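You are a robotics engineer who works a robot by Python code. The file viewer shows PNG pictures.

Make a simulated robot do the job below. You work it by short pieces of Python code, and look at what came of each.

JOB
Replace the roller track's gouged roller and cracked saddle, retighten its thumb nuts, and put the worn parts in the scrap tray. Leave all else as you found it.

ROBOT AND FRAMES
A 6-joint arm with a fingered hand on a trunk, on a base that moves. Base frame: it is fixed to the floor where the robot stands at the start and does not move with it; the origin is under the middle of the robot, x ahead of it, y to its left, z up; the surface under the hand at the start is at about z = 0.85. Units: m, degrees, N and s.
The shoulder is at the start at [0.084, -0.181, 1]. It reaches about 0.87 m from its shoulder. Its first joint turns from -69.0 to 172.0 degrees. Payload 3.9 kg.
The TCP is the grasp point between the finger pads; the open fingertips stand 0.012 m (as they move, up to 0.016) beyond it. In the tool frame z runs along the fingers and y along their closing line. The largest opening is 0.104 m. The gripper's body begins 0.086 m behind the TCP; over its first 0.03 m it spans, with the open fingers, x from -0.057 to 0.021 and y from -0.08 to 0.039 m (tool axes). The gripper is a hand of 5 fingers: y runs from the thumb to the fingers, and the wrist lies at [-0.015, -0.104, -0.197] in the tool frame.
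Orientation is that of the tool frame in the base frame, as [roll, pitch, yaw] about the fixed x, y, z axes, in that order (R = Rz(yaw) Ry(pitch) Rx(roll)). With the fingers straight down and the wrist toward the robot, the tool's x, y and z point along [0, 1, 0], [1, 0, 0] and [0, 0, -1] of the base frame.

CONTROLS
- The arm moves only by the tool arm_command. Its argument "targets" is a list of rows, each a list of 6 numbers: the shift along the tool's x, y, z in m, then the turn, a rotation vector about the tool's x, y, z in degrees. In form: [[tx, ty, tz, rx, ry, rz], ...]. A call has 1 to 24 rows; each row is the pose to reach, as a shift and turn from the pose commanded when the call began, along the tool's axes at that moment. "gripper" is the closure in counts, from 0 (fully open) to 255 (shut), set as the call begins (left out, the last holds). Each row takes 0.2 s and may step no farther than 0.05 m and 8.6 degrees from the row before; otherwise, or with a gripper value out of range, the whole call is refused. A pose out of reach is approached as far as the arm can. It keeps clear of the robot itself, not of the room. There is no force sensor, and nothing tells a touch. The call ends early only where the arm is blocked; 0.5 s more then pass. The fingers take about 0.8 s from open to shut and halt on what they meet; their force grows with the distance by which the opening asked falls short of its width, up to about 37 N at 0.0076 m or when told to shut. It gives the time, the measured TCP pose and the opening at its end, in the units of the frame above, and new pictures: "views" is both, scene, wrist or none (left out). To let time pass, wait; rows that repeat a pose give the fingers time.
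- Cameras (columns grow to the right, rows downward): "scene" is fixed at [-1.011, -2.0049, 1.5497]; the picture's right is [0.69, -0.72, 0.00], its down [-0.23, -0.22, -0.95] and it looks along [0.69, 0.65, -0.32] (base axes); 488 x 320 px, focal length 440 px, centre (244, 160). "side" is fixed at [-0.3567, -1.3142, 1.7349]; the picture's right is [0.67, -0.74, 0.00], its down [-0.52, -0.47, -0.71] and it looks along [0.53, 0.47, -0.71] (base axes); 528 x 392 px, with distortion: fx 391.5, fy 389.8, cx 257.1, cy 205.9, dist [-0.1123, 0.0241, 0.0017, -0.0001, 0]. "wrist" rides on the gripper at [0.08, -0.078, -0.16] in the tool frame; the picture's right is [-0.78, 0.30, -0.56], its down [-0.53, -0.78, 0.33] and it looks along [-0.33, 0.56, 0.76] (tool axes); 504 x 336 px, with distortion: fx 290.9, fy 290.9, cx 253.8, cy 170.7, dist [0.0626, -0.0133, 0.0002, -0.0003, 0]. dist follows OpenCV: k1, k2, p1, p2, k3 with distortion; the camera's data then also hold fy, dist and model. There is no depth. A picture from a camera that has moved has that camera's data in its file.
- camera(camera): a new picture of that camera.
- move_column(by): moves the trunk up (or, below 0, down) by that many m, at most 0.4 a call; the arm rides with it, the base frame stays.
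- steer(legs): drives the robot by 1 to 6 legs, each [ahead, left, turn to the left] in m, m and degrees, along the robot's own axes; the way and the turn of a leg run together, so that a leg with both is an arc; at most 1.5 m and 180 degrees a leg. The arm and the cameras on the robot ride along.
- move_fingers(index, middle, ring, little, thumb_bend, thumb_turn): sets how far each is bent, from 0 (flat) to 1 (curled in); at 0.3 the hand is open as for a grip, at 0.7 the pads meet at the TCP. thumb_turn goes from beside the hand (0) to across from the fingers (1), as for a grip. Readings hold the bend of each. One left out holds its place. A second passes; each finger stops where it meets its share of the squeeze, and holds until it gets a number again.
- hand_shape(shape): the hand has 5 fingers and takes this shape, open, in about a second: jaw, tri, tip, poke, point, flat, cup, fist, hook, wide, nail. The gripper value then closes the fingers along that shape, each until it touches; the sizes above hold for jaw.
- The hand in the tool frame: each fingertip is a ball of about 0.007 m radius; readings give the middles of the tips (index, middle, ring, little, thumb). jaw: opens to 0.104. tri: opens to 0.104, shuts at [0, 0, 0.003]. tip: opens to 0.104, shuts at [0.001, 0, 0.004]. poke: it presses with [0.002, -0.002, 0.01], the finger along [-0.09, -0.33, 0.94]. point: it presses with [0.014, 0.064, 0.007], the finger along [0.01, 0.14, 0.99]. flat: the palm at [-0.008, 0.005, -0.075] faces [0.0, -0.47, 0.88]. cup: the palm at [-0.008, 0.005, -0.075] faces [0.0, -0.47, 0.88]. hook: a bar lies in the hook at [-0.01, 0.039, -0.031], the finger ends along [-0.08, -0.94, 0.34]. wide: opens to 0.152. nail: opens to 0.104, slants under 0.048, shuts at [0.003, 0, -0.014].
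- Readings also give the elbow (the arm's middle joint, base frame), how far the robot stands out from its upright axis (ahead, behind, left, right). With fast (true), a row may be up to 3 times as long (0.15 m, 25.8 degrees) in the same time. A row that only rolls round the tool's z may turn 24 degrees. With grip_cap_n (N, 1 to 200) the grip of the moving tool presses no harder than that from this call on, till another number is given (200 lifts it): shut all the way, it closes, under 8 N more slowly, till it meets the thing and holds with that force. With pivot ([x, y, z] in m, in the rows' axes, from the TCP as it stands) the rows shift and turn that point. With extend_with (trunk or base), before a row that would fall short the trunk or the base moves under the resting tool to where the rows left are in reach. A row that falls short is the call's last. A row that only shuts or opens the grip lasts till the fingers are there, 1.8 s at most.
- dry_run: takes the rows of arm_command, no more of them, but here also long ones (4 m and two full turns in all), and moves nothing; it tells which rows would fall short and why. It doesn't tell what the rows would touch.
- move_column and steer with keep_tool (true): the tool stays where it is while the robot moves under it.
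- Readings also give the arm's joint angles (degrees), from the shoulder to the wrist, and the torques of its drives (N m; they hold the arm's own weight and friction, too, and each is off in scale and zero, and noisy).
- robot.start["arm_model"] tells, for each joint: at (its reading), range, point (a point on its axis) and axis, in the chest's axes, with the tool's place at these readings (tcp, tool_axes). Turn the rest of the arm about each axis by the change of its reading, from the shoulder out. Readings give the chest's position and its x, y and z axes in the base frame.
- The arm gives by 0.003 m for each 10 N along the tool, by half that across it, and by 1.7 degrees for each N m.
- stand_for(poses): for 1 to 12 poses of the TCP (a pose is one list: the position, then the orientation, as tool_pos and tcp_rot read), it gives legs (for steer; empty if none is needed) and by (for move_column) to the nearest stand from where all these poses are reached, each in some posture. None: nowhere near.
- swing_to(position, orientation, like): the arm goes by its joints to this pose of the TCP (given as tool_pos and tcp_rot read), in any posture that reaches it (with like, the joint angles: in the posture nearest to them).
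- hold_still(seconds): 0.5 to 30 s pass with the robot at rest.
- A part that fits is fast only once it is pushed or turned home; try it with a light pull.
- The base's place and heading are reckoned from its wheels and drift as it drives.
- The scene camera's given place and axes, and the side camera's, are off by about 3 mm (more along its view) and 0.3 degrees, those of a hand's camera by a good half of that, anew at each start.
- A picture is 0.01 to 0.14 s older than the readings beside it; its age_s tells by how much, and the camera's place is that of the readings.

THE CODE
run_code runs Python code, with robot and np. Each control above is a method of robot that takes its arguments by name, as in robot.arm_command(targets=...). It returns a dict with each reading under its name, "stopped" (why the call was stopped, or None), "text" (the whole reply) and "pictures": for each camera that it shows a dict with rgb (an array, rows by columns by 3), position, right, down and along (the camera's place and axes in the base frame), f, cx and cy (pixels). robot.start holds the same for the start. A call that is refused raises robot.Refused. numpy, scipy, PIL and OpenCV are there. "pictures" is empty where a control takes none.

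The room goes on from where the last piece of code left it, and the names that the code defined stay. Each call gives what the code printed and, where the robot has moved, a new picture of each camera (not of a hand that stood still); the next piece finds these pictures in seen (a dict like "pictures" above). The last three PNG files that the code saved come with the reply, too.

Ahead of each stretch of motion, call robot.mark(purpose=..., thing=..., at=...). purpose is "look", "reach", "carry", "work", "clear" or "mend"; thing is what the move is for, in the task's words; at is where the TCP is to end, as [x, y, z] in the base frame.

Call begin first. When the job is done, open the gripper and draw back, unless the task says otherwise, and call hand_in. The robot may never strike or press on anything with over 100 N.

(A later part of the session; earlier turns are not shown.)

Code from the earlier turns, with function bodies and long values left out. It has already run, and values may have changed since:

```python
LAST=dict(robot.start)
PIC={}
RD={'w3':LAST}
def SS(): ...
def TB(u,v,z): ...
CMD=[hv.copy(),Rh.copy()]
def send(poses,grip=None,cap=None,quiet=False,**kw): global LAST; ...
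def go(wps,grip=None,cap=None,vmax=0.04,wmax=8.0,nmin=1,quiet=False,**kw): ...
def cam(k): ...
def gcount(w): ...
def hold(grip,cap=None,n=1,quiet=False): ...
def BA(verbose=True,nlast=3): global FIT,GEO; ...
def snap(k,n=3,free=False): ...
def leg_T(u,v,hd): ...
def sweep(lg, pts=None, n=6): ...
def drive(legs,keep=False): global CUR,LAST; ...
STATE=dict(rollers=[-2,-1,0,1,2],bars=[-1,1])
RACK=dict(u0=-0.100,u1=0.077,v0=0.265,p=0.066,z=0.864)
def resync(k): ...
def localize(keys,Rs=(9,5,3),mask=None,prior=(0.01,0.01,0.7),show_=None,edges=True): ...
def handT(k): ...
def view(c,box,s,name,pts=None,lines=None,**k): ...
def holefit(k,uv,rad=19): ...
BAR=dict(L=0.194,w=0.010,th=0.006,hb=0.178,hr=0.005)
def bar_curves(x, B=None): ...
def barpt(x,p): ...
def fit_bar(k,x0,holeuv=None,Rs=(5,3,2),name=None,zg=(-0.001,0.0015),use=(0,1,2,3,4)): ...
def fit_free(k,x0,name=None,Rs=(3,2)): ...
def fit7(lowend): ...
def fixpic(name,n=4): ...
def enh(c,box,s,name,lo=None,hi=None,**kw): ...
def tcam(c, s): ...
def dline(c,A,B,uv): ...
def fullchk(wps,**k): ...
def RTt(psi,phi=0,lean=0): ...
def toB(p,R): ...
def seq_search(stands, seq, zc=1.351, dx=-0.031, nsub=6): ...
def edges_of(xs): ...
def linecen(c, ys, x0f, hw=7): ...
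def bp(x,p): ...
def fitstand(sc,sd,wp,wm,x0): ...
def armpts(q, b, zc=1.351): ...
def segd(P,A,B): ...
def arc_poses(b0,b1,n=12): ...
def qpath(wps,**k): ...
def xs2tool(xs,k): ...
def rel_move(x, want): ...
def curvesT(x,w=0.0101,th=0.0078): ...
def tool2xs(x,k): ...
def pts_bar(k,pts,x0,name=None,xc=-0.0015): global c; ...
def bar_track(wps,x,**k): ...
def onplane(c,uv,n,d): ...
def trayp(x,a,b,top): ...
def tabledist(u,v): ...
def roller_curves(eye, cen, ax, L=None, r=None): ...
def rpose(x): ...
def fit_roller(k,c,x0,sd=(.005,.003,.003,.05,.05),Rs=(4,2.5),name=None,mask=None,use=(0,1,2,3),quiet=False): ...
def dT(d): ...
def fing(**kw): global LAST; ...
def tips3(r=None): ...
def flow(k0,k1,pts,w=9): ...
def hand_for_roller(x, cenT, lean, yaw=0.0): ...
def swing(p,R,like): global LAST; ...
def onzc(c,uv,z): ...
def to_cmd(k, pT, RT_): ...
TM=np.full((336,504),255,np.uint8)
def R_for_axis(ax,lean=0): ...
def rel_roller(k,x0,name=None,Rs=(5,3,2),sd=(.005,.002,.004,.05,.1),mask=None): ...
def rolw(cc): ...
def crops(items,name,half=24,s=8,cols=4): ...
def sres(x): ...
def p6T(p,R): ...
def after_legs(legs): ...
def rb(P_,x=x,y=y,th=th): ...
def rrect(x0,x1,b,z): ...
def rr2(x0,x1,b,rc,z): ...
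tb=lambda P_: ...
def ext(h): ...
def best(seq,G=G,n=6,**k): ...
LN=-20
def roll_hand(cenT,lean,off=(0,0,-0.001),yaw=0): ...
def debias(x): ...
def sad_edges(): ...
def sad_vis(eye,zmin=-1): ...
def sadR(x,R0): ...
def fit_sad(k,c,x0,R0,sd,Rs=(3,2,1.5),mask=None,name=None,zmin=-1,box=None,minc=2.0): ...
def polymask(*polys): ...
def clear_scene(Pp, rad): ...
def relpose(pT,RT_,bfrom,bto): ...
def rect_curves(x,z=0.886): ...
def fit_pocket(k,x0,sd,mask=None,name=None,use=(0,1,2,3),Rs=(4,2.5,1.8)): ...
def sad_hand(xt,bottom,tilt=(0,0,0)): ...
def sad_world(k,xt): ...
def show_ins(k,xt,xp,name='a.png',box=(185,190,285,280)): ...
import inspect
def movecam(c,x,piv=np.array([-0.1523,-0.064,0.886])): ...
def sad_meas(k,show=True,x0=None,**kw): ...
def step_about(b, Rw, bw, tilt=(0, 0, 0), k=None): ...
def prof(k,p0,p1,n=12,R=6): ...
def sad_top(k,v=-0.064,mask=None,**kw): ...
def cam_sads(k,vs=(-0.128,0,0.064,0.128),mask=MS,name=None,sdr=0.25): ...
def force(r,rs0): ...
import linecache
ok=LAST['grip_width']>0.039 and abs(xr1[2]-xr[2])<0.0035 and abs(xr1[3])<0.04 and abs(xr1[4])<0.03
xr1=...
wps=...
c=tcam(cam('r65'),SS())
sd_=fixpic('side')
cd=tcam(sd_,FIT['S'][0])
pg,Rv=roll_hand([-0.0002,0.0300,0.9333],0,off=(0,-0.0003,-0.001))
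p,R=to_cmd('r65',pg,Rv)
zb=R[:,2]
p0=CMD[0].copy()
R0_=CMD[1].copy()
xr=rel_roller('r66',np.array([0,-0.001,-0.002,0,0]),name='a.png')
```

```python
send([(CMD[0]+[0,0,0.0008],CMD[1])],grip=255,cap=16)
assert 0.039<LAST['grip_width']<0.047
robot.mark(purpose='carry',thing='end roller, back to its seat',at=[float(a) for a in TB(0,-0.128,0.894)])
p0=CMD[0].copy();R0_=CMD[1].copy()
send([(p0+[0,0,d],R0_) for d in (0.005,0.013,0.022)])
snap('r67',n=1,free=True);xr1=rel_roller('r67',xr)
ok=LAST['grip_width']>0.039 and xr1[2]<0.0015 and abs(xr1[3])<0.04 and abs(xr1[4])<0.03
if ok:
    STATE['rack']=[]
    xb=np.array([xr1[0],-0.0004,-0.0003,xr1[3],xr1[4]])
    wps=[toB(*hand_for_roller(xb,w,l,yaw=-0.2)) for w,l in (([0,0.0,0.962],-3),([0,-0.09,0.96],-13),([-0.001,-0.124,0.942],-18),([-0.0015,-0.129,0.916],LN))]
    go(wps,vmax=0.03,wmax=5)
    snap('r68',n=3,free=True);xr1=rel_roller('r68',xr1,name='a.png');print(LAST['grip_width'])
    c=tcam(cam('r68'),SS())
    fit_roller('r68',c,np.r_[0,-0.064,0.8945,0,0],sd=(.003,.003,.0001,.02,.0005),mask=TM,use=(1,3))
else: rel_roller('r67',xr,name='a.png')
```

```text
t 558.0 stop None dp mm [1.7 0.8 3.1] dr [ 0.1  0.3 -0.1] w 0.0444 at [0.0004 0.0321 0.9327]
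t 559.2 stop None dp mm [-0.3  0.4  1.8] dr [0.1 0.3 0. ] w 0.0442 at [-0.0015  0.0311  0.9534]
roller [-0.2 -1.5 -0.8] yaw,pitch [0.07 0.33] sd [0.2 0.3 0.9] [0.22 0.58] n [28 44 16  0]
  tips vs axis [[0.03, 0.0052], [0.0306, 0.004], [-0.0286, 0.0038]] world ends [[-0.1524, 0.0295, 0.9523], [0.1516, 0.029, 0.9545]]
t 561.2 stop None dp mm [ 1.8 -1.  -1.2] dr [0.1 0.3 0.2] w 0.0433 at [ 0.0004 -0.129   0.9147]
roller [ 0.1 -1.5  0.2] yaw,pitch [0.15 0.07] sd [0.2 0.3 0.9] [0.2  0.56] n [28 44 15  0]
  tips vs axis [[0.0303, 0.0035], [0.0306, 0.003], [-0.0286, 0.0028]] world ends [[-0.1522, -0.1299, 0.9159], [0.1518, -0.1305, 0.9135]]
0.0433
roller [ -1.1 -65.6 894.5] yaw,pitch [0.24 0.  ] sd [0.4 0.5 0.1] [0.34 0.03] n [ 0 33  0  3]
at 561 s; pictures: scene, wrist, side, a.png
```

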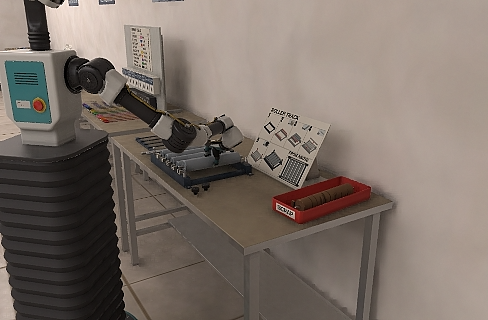

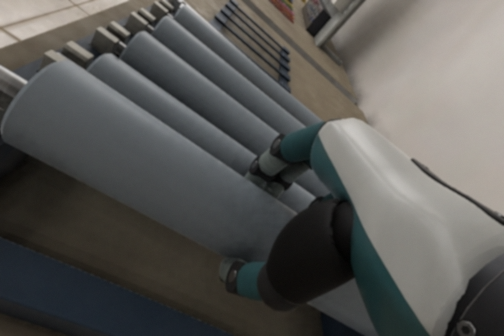

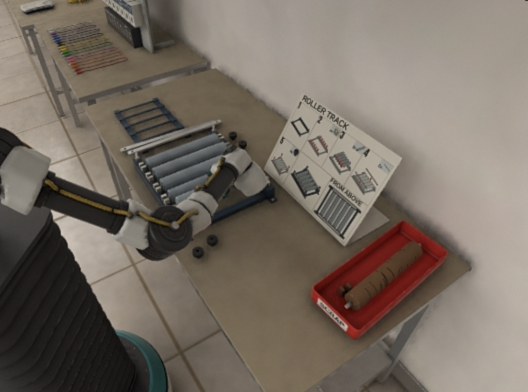

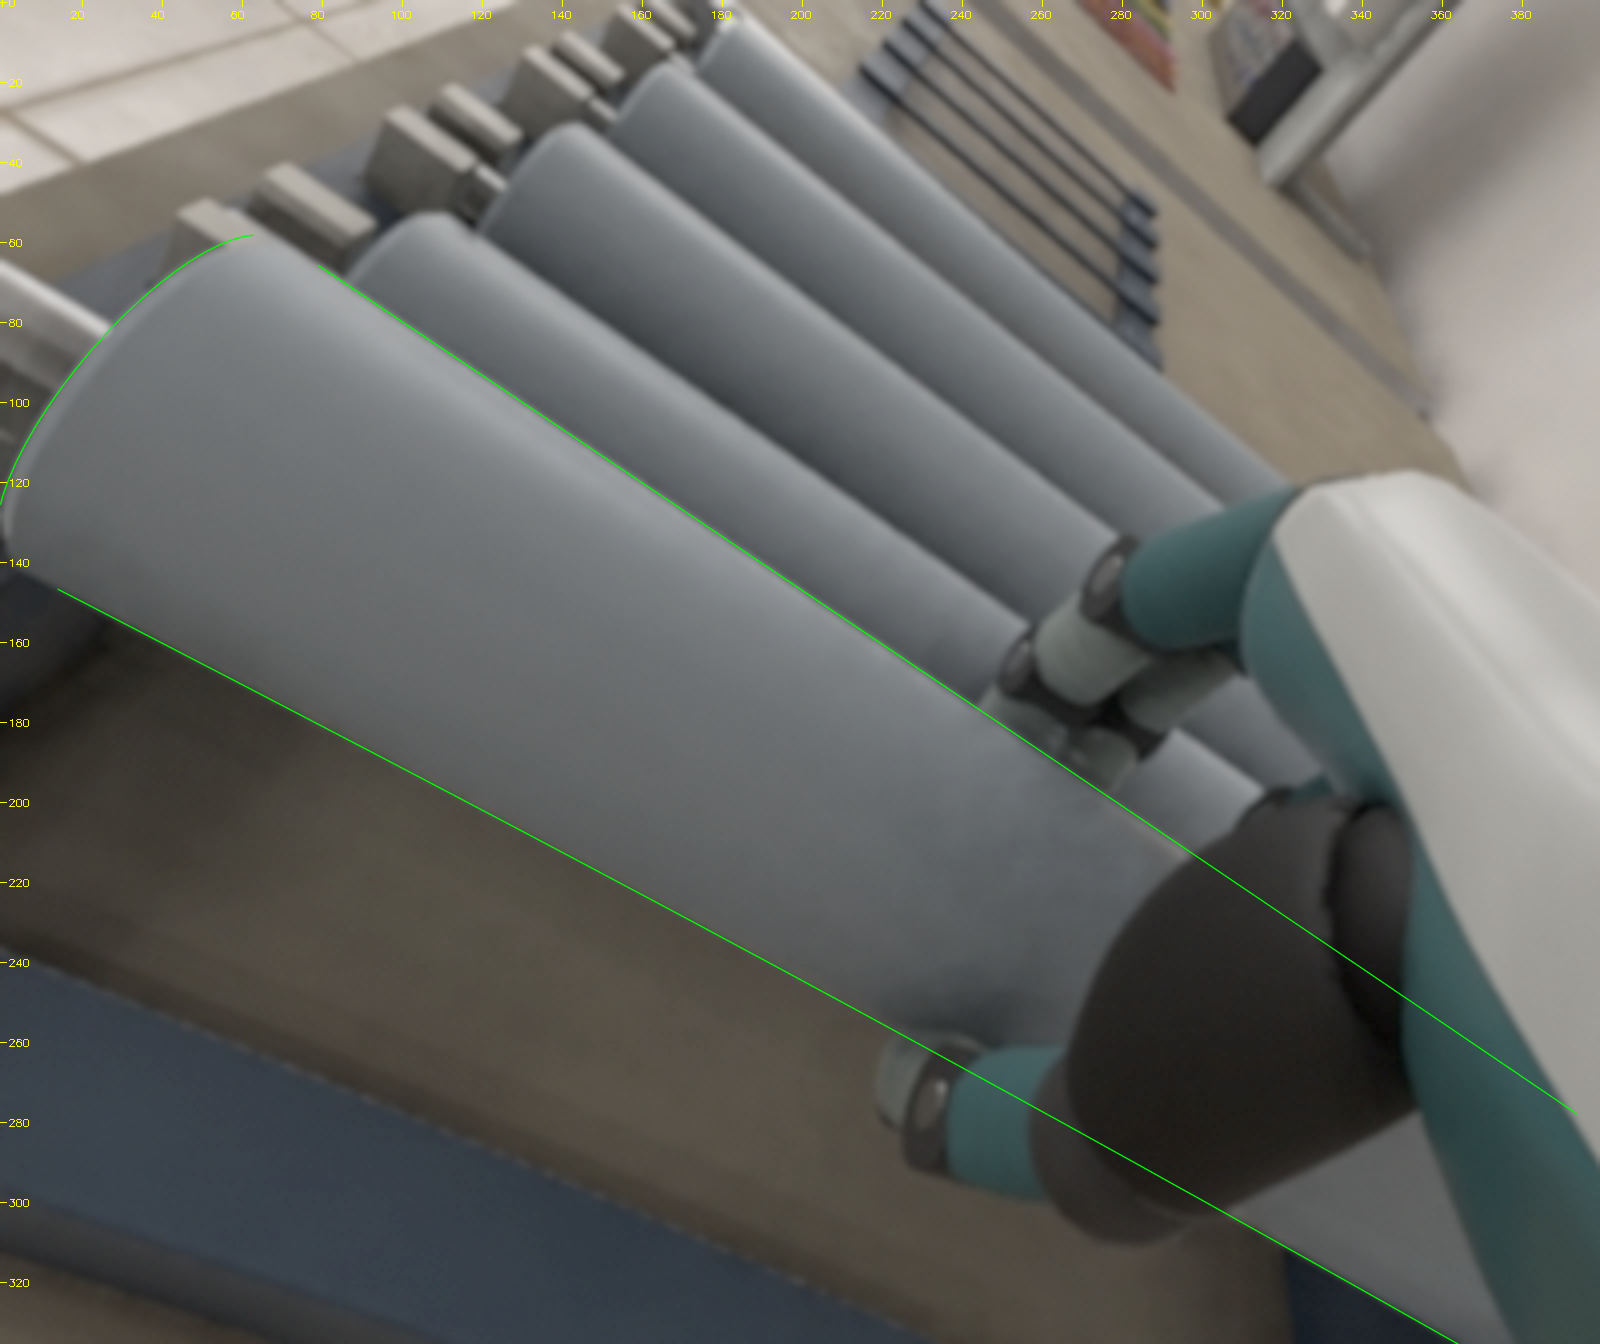

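```python
p0=CMD[0].copy();R0_=CMD[1].copy();p1=p0+dT([-0.0012,0.0012,0])
send([(p1+[0,0,-d],R0_) for d in (0.004,0.010,0.016,0.020,0.022)])
snap('r69',n=2,free=False);xr2=rel_roller('r69',xr1,name='a.png');print(force(LAST,[RD['r68']])[0])
sd_=fixpic('side');cd=tcam(sd_,FIT['S'][0]);enh(cd,(140,120,290,250),8,'b.png',lines=roller_curves(cd['position'],np.array([0,-0.128,0.8945]),np.array([1.,0,0])))
```

```text
t 562.4 stop None dp mm [1.  0.4 2.6] dr [0.1 0.2 0.2] w 0.0433 at [-0.002  -0.1266  0.8965]
roller [-0.  -1.8 -0.7] yaw,pitch [0.16 1.17] sd [0.2 0.3 0.9] [0.21 0.58] n [28 45 16  0]
  tips vs axis [[0.0306, 0.0043], [0.0309, 0.004], [-0.0283, 0.0037]] world ends [[-0.154, -0.1274, 0.895], [0.15, -0.1298, 0.8977]]
[ 0.3 -1.5  4.3]
at 562 s; pictures: scene, wrist, side, a.png, b.png
```

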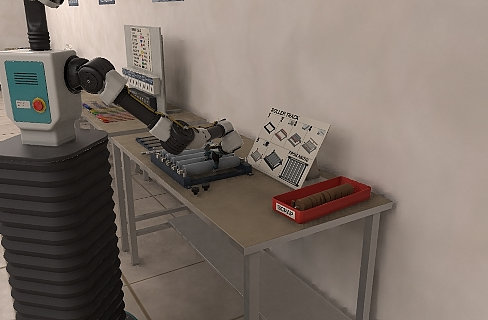

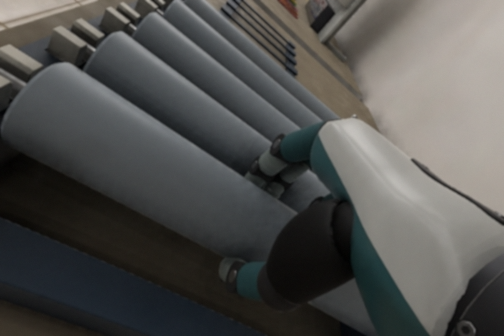

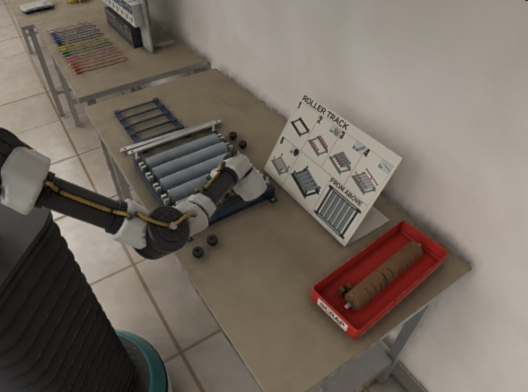

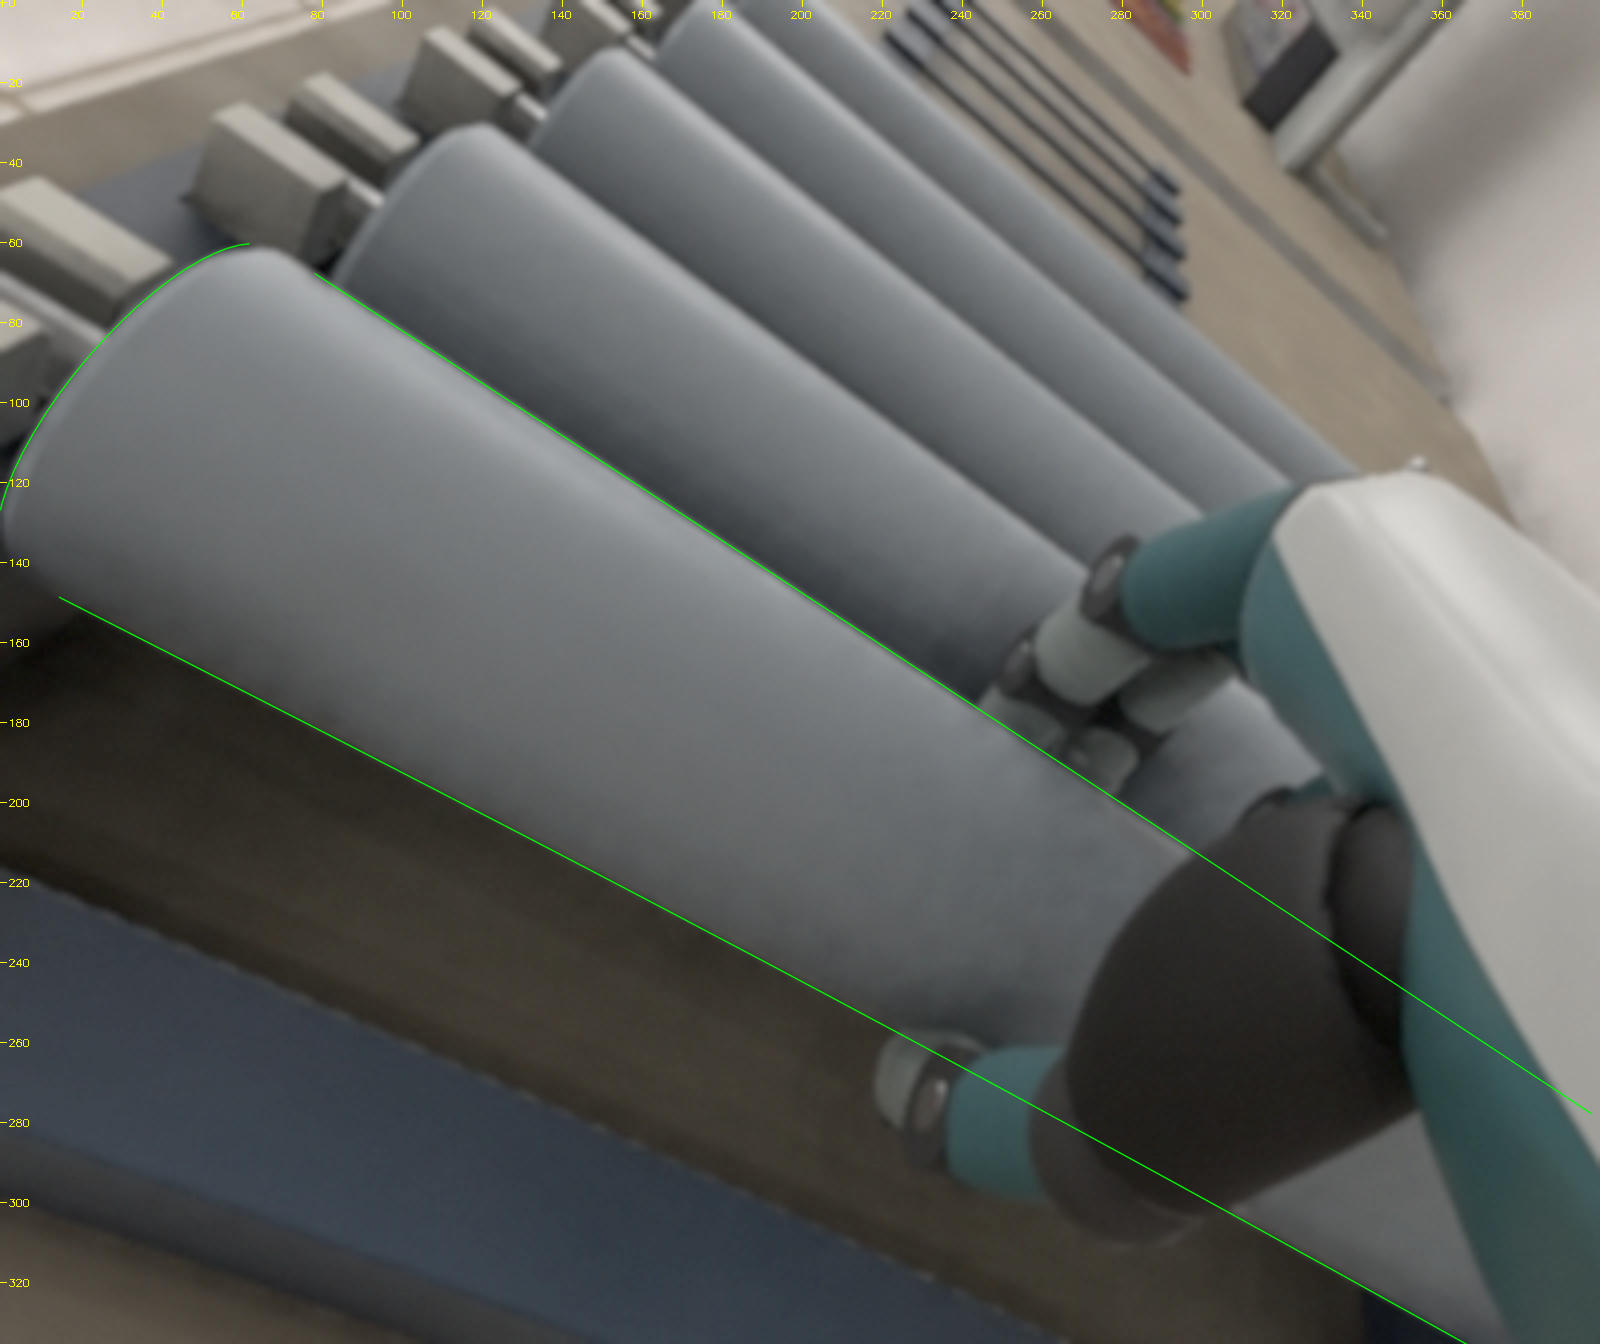

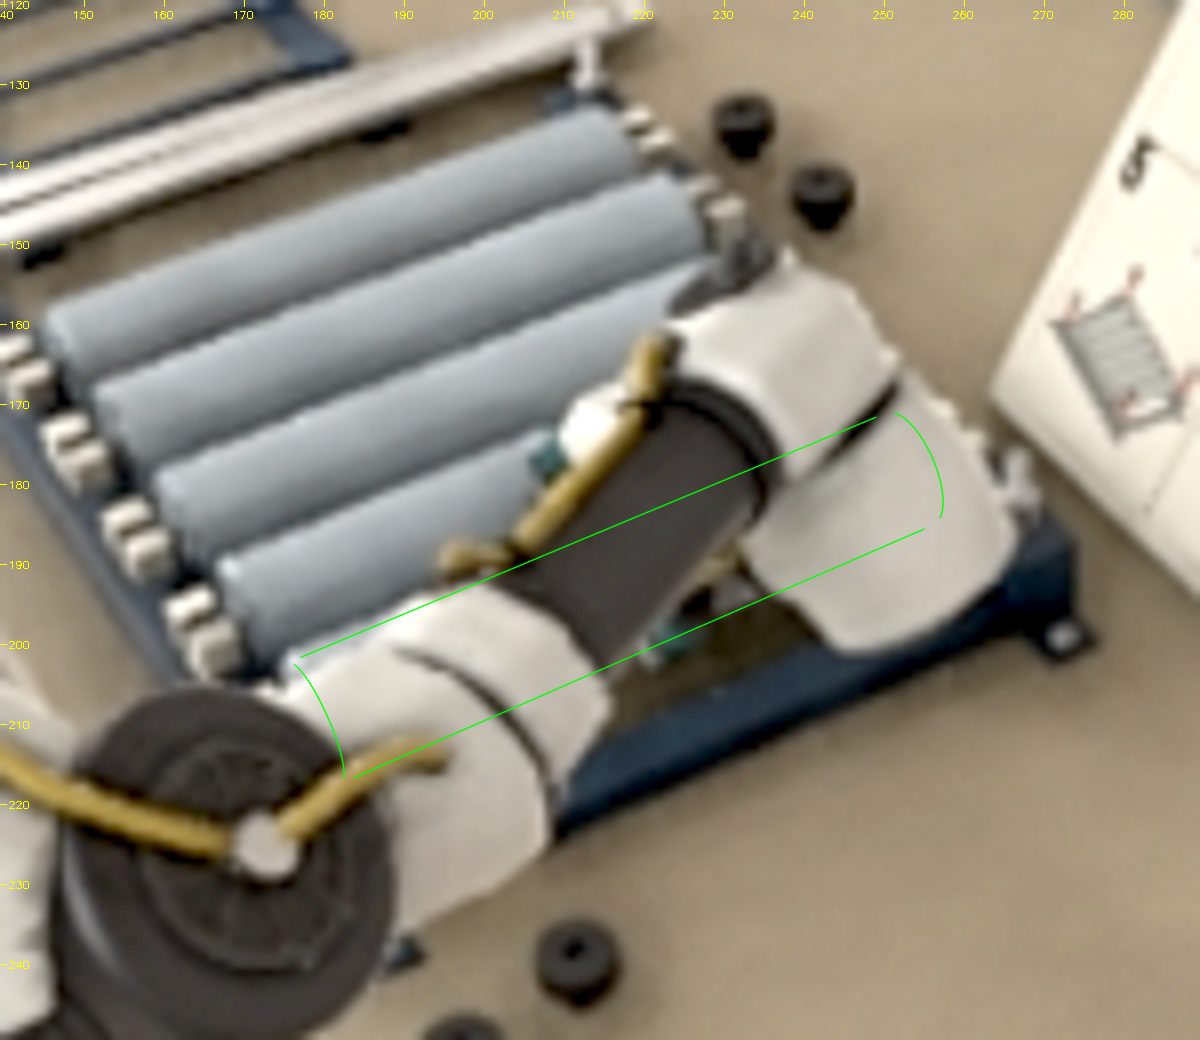

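```python
STATE['rollers']=[-2,-1,0,1,2];STATE['rack']=[]
p0=CMD[0].copy()+[0,0,0.0005];R0_=CMD[1].copy();zb=R0_[:,2]
robot.mark(purpose='clear',thing='end roller',at=[float(a) for a in p0-zb*0.05])
send([(p0,R0_),(p0,R0_),(p0-zb*0.012,R0_),(p0-zb*0.035,R0_),(p0-zb*0.055,R0_)],grip=gcount(0.0505))
snap('r70',n=3,free=True);c=tcam(cam('r70'),SS())
x5=fit_roller('r70',c,np.r_[0,-0.128,0.8945,0,0],sd=(.003,.003,.003,.02,.02),mask=TM,name='a.png')
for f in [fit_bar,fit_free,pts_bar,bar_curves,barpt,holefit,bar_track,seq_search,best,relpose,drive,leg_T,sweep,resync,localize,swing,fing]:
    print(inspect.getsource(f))
print(BAR,RACK)
```

```text
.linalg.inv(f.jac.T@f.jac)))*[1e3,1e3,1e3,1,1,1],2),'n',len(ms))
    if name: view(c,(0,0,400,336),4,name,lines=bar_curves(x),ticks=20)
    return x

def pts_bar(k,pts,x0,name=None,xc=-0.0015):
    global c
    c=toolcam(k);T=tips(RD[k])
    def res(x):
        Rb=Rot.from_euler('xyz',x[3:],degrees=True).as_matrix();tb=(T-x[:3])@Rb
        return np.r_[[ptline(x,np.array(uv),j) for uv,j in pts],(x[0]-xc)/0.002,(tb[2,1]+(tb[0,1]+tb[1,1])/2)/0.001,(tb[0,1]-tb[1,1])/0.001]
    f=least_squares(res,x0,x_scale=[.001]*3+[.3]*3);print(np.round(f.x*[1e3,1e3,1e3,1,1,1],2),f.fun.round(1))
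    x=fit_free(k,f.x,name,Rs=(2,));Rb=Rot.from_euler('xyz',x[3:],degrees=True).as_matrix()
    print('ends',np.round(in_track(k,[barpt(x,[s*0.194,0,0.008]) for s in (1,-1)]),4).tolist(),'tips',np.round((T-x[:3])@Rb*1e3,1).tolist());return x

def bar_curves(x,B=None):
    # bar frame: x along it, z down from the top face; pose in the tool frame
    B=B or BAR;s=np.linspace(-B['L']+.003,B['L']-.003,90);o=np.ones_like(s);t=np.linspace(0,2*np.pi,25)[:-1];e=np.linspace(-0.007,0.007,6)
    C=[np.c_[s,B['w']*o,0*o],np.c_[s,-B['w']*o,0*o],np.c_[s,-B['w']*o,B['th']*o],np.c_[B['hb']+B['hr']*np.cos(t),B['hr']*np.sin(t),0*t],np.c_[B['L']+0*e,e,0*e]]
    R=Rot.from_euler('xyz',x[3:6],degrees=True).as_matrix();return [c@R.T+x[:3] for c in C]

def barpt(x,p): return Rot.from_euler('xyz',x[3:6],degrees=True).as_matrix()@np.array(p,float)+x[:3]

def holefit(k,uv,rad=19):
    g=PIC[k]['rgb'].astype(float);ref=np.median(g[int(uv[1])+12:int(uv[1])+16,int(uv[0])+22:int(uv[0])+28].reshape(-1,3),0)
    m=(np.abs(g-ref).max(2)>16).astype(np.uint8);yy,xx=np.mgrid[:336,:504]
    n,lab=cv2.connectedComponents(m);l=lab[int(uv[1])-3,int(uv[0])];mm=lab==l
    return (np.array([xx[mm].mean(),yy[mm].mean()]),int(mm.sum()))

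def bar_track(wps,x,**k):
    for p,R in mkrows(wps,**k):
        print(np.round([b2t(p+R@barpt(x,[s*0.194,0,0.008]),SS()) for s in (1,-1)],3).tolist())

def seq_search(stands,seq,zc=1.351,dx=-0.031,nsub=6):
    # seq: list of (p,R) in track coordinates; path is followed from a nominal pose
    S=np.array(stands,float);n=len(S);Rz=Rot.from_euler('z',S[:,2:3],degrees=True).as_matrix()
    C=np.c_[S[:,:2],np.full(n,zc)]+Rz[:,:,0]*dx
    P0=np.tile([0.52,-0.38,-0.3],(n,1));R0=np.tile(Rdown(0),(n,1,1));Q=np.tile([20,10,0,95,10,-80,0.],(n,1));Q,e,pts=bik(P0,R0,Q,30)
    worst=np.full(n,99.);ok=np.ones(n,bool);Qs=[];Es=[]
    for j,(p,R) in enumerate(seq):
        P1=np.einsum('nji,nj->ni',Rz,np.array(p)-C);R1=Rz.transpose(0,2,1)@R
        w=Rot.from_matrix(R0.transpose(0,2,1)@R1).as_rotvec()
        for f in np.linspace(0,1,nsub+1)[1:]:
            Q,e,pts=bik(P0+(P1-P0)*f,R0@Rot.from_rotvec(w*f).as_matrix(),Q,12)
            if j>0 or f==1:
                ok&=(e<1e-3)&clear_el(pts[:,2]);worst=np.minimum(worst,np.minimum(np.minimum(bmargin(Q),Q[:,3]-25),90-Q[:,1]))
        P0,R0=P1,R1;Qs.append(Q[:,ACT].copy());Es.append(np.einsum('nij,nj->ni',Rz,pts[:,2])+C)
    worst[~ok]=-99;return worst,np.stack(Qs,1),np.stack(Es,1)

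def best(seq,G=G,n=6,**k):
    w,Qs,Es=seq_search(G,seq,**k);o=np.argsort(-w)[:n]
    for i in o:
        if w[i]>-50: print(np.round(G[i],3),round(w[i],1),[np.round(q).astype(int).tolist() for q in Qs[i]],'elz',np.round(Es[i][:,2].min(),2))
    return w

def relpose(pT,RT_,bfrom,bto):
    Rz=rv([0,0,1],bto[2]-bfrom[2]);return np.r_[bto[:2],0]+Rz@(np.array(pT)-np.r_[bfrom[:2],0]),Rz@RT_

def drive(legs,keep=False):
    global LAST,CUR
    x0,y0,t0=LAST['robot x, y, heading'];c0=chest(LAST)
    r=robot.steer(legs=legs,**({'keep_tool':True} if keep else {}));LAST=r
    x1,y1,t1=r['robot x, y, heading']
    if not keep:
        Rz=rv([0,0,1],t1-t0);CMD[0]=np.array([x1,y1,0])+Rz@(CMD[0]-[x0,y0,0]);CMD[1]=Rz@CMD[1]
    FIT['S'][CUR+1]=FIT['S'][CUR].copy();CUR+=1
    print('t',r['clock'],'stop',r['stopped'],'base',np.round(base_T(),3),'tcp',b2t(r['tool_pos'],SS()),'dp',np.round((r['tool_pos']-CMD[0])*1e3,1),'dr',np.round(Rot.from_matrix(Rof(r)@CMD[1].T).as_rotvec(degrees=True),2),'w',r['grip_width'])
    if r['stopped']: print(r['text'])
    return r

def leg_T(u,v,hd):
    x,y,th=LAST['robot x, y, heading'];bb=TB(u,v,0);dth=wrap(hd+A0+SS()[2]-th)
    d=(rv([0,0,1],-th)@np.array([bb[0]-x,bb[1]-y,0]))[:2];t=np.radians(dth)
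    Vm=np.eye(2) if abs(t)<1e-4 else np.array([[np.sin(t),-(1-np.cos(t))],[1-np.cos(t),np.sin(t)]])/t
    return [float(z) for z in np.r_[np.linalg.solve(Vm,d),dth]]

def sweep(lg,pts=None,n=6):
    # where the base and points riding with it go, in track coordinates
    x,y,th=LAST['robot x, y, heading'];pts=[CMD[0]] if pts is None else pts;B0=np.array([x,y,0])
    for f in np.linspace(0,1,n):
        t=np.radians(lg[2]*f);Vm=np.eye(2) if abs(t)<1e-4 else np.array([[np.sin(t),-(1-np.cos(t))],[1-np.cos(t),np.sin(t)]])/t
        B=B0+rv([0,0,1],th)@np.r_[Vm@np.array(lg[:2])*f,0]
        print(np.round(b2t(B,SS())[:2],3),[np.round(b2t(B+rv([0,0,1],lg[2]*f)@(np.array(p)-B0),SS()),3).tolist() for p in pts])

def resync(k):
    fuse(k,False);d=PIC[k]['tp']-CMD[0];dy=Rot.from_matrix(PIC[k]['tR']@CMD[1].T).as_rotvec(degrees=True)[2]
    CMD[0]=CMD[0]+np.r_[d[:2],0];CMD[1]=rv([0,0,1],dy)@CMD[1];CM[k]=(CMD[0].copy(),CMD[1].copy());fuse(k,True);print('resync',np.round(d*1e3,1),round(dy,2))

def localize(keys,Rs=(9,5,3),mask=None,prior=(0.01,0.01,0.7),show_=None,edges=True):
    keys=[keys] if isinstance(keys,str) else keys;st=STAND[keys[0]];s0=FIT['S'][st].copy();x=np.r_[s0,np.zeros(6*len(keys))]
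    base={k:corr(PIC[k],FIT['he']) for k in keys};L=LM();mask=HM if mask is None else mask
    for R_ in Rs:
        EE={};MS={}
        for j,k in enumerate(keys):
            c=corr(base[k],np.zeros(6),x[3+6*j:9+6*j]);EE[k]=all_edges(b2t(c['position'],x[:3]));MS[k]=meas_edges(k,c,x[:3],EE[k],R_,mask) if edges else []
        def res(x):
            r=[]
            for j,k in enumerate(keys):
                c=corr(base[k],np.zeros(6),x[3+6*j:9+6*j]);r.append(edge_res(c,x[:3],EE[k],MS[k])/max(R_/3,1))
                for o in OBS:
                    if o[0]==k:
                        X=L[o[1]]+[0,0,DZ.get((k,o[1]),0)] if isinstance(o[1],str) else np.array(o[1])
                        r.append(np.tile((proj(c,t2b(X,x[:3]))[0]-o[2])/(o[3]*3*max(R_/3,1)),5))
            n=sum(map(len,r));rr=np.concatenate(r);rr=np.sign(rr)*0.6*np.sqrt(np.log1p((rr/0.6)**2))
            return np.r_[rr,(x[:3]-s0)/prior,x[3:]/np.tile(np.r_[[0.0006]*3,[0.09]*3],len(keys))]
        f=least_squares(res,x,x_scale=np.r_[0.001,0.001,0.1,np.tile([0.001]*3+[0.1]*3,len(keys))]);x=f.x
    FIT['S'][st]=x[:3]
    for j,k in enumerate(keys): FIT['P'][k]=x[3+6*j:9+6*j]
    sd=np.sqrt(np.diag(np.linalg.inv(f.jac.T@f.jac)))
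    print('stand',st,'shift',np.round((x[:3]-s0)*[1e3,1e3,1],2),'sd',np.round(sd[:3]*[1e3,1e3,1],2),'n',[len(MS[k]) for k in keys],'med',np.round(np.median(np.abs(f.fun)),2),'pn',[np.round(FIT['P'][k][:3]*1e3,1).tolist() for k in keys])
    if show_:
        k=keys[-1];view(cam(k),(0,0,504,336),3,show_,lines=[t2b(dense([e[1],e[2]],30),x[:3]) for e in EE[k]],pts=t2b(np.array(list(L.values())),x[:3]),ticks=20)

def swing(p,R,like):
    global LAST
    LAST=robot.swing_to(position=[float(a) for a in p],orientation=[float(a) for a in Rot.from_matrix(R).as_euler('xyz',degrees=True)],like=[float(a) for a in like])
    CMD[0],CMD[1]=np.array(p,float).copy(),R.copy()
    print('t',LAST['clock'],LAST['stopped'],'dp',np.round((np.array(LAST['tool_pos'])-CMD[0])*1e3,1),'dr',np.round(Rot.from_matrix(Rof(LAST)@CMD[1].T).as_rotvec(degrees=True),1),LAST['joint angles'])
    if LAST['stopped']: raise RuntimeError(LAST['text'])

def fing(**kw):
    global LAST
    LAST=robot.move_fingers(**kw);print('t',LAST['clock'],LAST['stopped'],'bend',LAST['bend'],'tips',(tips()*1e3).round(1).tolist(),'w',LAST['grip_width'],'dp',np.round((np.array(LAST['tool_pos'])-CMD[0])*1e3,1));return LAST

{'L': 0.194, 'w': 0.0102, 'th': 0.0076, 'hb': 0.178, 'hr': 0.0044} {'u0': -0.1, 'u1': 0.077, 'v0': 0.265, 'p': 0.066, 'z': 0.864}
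at 564 s; pictures: scene, wrist, side, a.png
```

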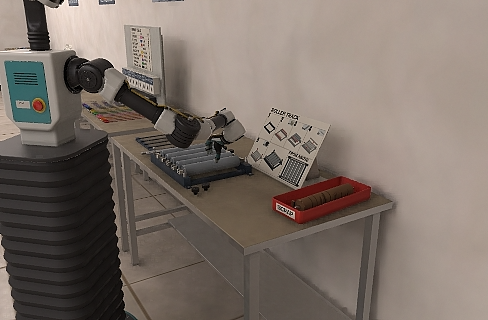

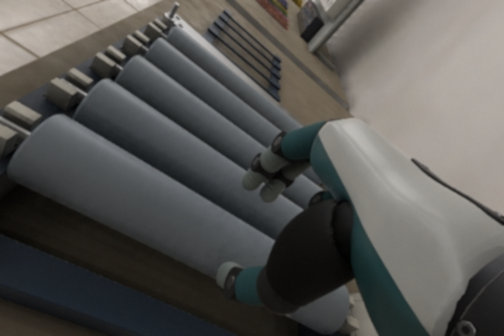

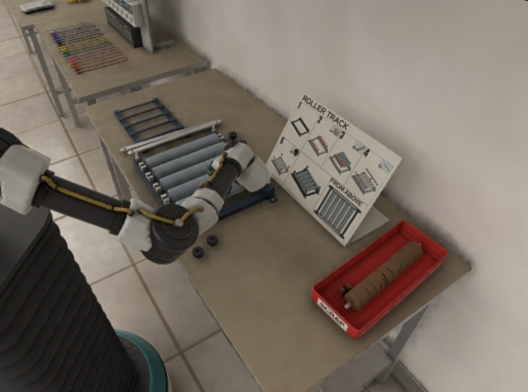

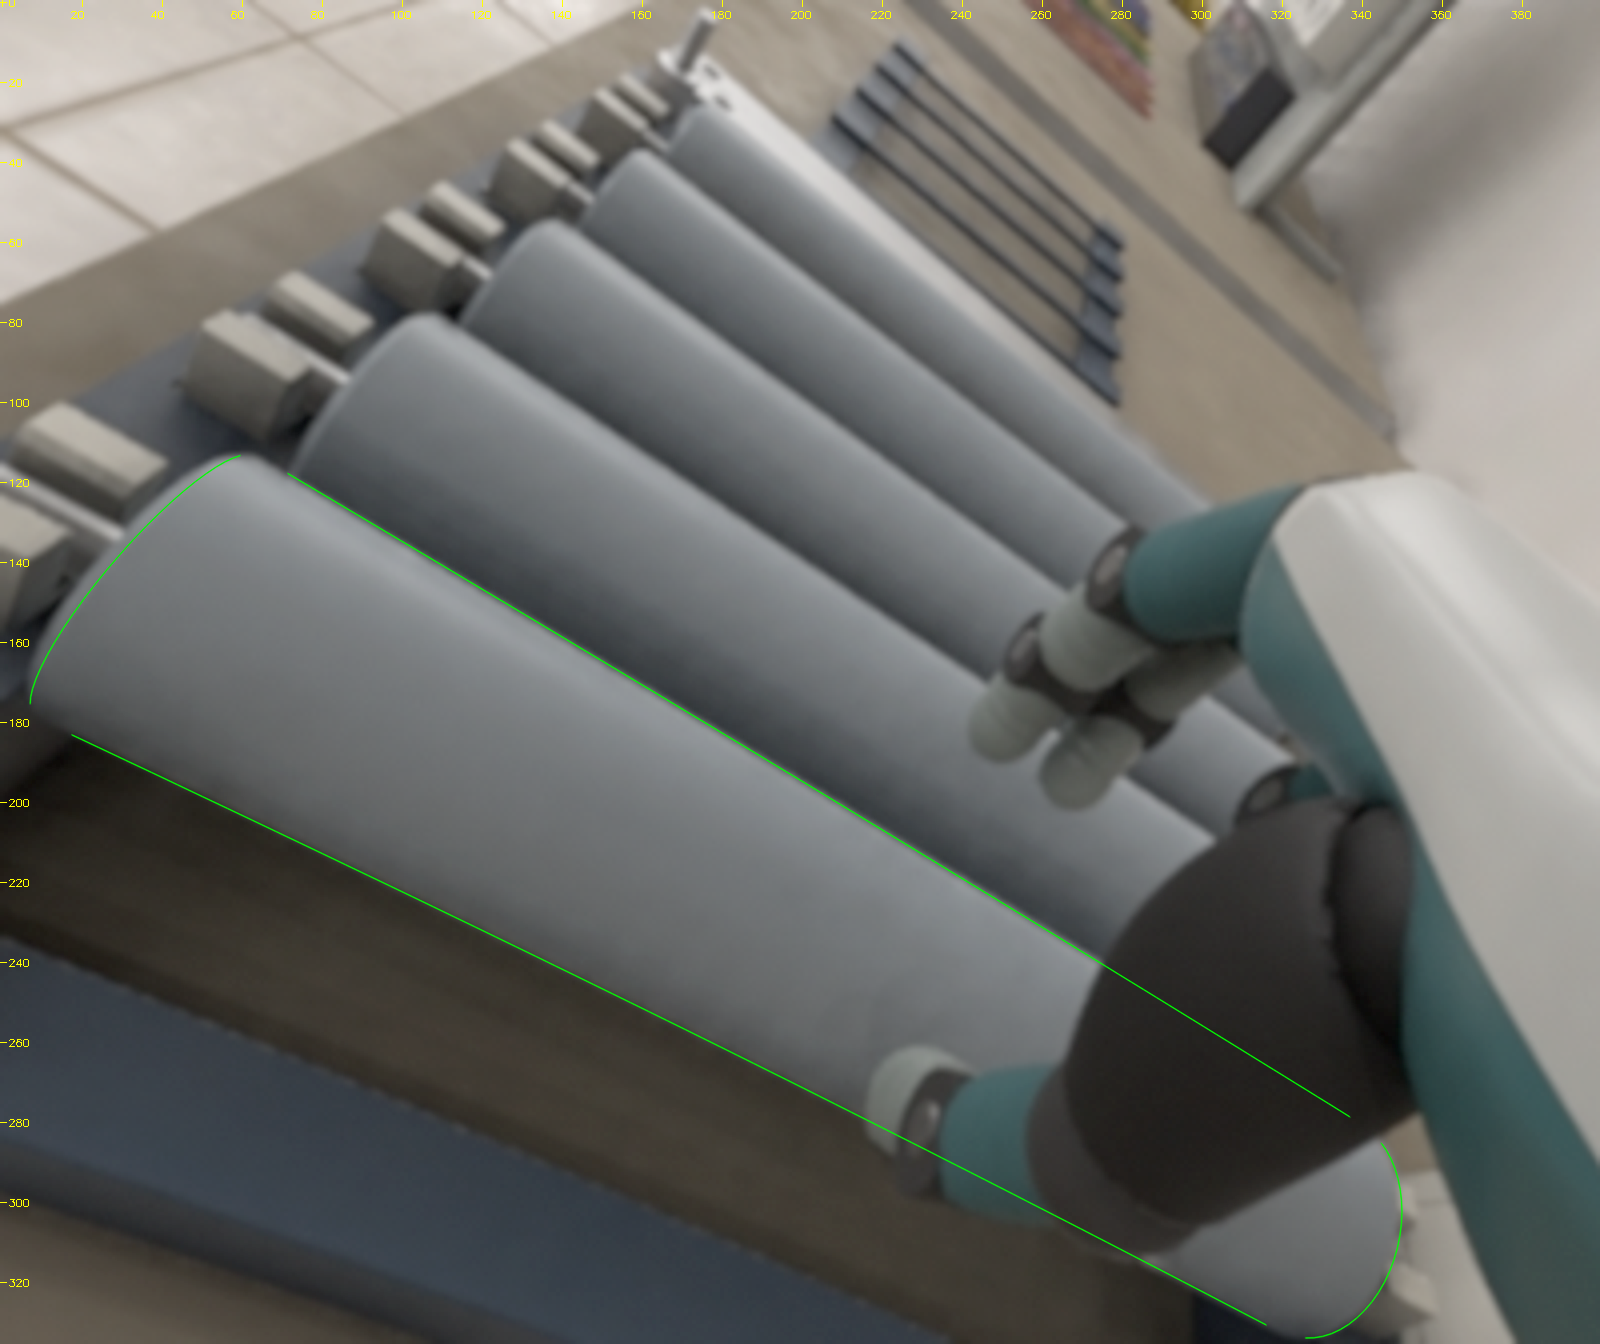

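```python
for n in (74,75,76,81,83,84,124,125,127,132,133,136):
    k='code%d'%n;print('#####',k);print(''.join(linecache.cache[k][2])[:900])
view(PIC['fb_grip'],(0,0,504,336),3,'a.png',ticks=20);view(PIC['fb_l4'],(0,0,504,336),3,'b.png',ticks=20);view(PIC['s6'],(0,0,504,336),3,'c.png',ticks=20)
```

```text
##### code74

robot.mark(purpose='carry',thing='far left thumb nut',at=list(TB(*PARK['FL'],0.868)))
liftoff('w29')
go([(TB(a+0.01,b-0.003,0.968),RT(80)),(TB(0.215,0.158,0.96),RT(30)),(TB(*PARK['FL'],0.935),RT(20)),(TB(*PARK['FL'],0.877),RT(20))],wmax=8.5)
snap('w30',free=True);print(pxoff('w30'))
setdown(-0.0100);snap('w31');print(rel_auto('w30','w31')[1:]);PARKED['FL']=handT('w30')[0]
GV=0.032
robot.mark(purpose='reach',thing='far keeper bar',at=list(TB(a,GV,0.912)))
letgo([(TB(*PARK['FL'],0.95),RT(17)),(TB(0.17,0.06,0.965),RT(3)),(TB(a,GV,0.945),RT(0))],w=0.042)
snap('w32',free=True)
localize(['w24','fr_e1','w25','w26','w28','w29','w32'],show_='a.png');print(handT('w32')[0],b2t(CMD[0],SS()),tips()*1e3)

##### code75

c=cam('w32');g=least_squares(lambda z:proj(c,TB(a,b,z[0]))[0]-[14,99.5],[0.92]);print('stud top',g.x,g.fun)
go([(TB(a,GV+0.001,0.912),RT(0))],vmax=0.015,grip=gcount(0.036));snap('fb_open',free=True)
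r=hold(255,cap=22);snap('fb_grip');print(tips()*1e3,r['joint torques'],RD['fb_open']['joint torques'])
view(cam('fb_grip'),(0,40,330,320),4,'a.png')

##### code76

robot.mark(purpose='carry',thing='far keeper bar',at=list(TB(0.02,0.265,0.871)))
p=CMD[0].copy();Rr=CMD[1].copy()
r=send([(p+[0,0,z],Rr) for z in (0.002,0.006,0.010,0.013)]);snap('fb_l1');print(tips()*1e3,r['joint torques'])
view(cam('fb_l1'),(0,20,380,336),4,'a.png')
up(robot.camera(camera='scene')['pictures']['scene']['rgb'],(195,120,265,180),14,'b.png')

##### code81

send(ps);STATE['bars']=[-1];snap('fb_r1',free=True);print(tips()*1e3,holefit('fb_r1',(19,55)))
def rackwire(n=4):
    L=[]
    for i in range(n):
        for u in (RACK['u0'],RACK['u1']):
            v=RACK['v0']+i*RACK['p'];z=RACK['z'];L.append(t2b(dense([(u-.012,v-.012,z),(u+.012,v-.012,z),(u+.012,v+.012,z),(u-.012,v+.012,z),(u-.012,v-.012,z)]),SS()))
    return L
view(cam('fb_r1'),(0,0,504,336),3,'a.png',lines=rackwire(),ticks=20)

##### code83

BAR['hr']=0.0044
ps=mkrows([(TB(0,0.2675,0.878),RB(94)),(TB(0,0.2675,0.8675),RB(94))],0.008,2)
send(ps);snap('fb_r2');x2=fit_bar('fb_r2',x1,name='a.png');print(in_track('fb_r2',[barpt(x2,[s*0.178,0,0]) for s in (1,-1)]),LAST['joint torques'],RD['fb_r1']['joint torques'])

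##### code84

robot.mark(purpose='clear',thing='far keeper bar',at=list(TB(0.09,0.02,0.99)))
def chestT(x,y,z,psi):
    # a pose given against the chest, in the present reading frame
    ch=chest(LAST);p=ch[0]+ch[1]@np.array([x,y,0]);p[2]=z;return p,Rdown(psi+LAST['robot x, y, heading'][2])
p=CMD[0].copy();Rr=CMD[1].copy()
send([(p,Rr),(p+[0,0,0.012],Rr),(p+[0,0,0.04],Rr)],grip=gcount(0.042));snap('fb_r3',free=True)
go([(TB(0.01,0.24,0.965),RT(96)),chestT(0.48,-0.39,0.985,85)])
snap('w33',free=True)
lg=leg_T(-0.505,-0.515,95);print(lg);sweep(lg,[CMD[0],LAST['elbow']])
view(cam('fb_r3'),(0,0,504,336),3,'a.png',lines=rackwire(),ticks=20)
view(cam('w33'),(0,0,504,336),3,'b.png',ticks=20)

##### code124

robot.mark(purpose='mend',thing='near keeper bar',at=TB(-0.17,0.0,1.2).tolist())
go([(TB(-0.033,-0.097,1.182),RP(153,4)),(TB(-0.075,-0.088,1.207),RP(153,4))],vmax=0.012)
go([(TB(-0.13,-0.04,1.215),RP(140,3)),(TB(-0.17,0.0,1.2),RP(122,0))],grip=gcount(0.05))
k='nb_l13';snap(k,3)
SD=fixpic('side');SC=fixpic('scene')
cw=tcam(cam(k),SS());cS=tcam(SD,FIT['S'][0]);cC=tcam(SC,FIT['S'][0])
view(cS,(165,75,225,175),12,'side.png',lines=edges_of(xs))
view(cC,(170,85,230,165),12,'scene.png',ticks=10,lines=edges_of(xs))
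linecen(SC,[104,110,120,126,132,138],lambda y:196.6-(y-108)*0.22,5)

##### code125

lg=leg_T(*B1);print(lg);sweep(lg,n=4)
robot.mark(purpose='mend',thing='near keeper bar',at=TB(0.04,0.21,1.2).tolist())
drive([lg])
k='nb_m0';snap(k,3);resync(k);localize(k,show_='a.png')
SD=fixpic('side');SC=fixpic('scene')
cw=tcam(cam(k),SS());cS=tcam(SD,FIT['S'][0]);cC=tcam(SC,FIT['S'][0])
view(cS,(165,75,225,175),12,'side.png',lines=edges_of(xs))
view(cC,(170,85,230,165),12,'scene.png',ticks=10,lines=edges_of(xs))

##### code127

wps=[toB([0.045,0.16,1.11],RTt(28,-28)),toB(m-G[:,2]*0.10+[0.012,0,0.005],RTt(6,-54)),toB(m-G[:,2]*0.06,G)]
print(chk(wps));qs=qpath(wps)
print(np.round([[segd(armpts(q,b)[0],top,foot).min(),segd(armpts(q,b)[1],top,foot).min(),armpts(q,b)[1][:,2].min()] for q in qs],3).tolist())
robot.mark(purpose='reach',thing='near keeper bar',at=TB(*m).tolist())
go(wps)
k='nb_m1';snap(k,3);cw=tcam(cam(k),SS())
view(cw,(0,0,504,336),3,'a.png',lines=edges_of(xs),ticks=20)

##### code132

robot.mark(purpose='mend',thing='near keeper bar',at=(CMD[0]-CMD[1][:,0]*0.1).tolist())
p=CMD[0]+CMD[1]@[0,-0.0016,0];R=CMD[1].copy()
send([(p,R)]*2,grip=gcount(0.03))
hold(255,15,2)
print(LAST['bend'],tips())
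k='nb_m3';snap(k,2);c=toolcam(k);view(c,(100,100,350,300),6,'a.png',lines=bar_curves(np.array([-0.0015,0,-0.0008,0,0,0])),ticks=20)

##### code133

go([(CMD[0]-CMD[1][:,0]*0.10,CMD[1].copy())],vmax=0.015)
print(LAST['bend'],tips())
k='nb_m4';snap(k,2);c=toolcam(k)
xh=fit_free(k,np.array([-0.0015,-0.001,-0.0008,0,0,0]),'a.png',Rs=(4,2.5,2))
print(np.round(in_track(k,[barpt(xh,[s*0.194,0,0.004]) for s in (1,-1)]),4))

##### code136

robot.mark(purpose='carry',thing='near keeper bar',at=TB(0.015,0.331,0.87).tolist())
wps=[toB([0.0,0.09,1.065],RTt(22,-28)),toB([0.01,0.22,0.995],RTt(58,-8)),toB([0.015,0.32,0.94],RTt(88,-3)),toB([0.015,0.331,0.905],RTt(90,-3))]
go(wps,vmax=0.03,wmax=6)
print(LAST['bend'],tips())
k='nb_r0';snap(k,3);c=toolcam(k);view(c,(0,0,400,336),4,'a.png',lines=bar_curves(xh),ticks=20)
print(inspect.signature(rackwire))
at 564 s; pictures: a.png, b.png, c.png
```

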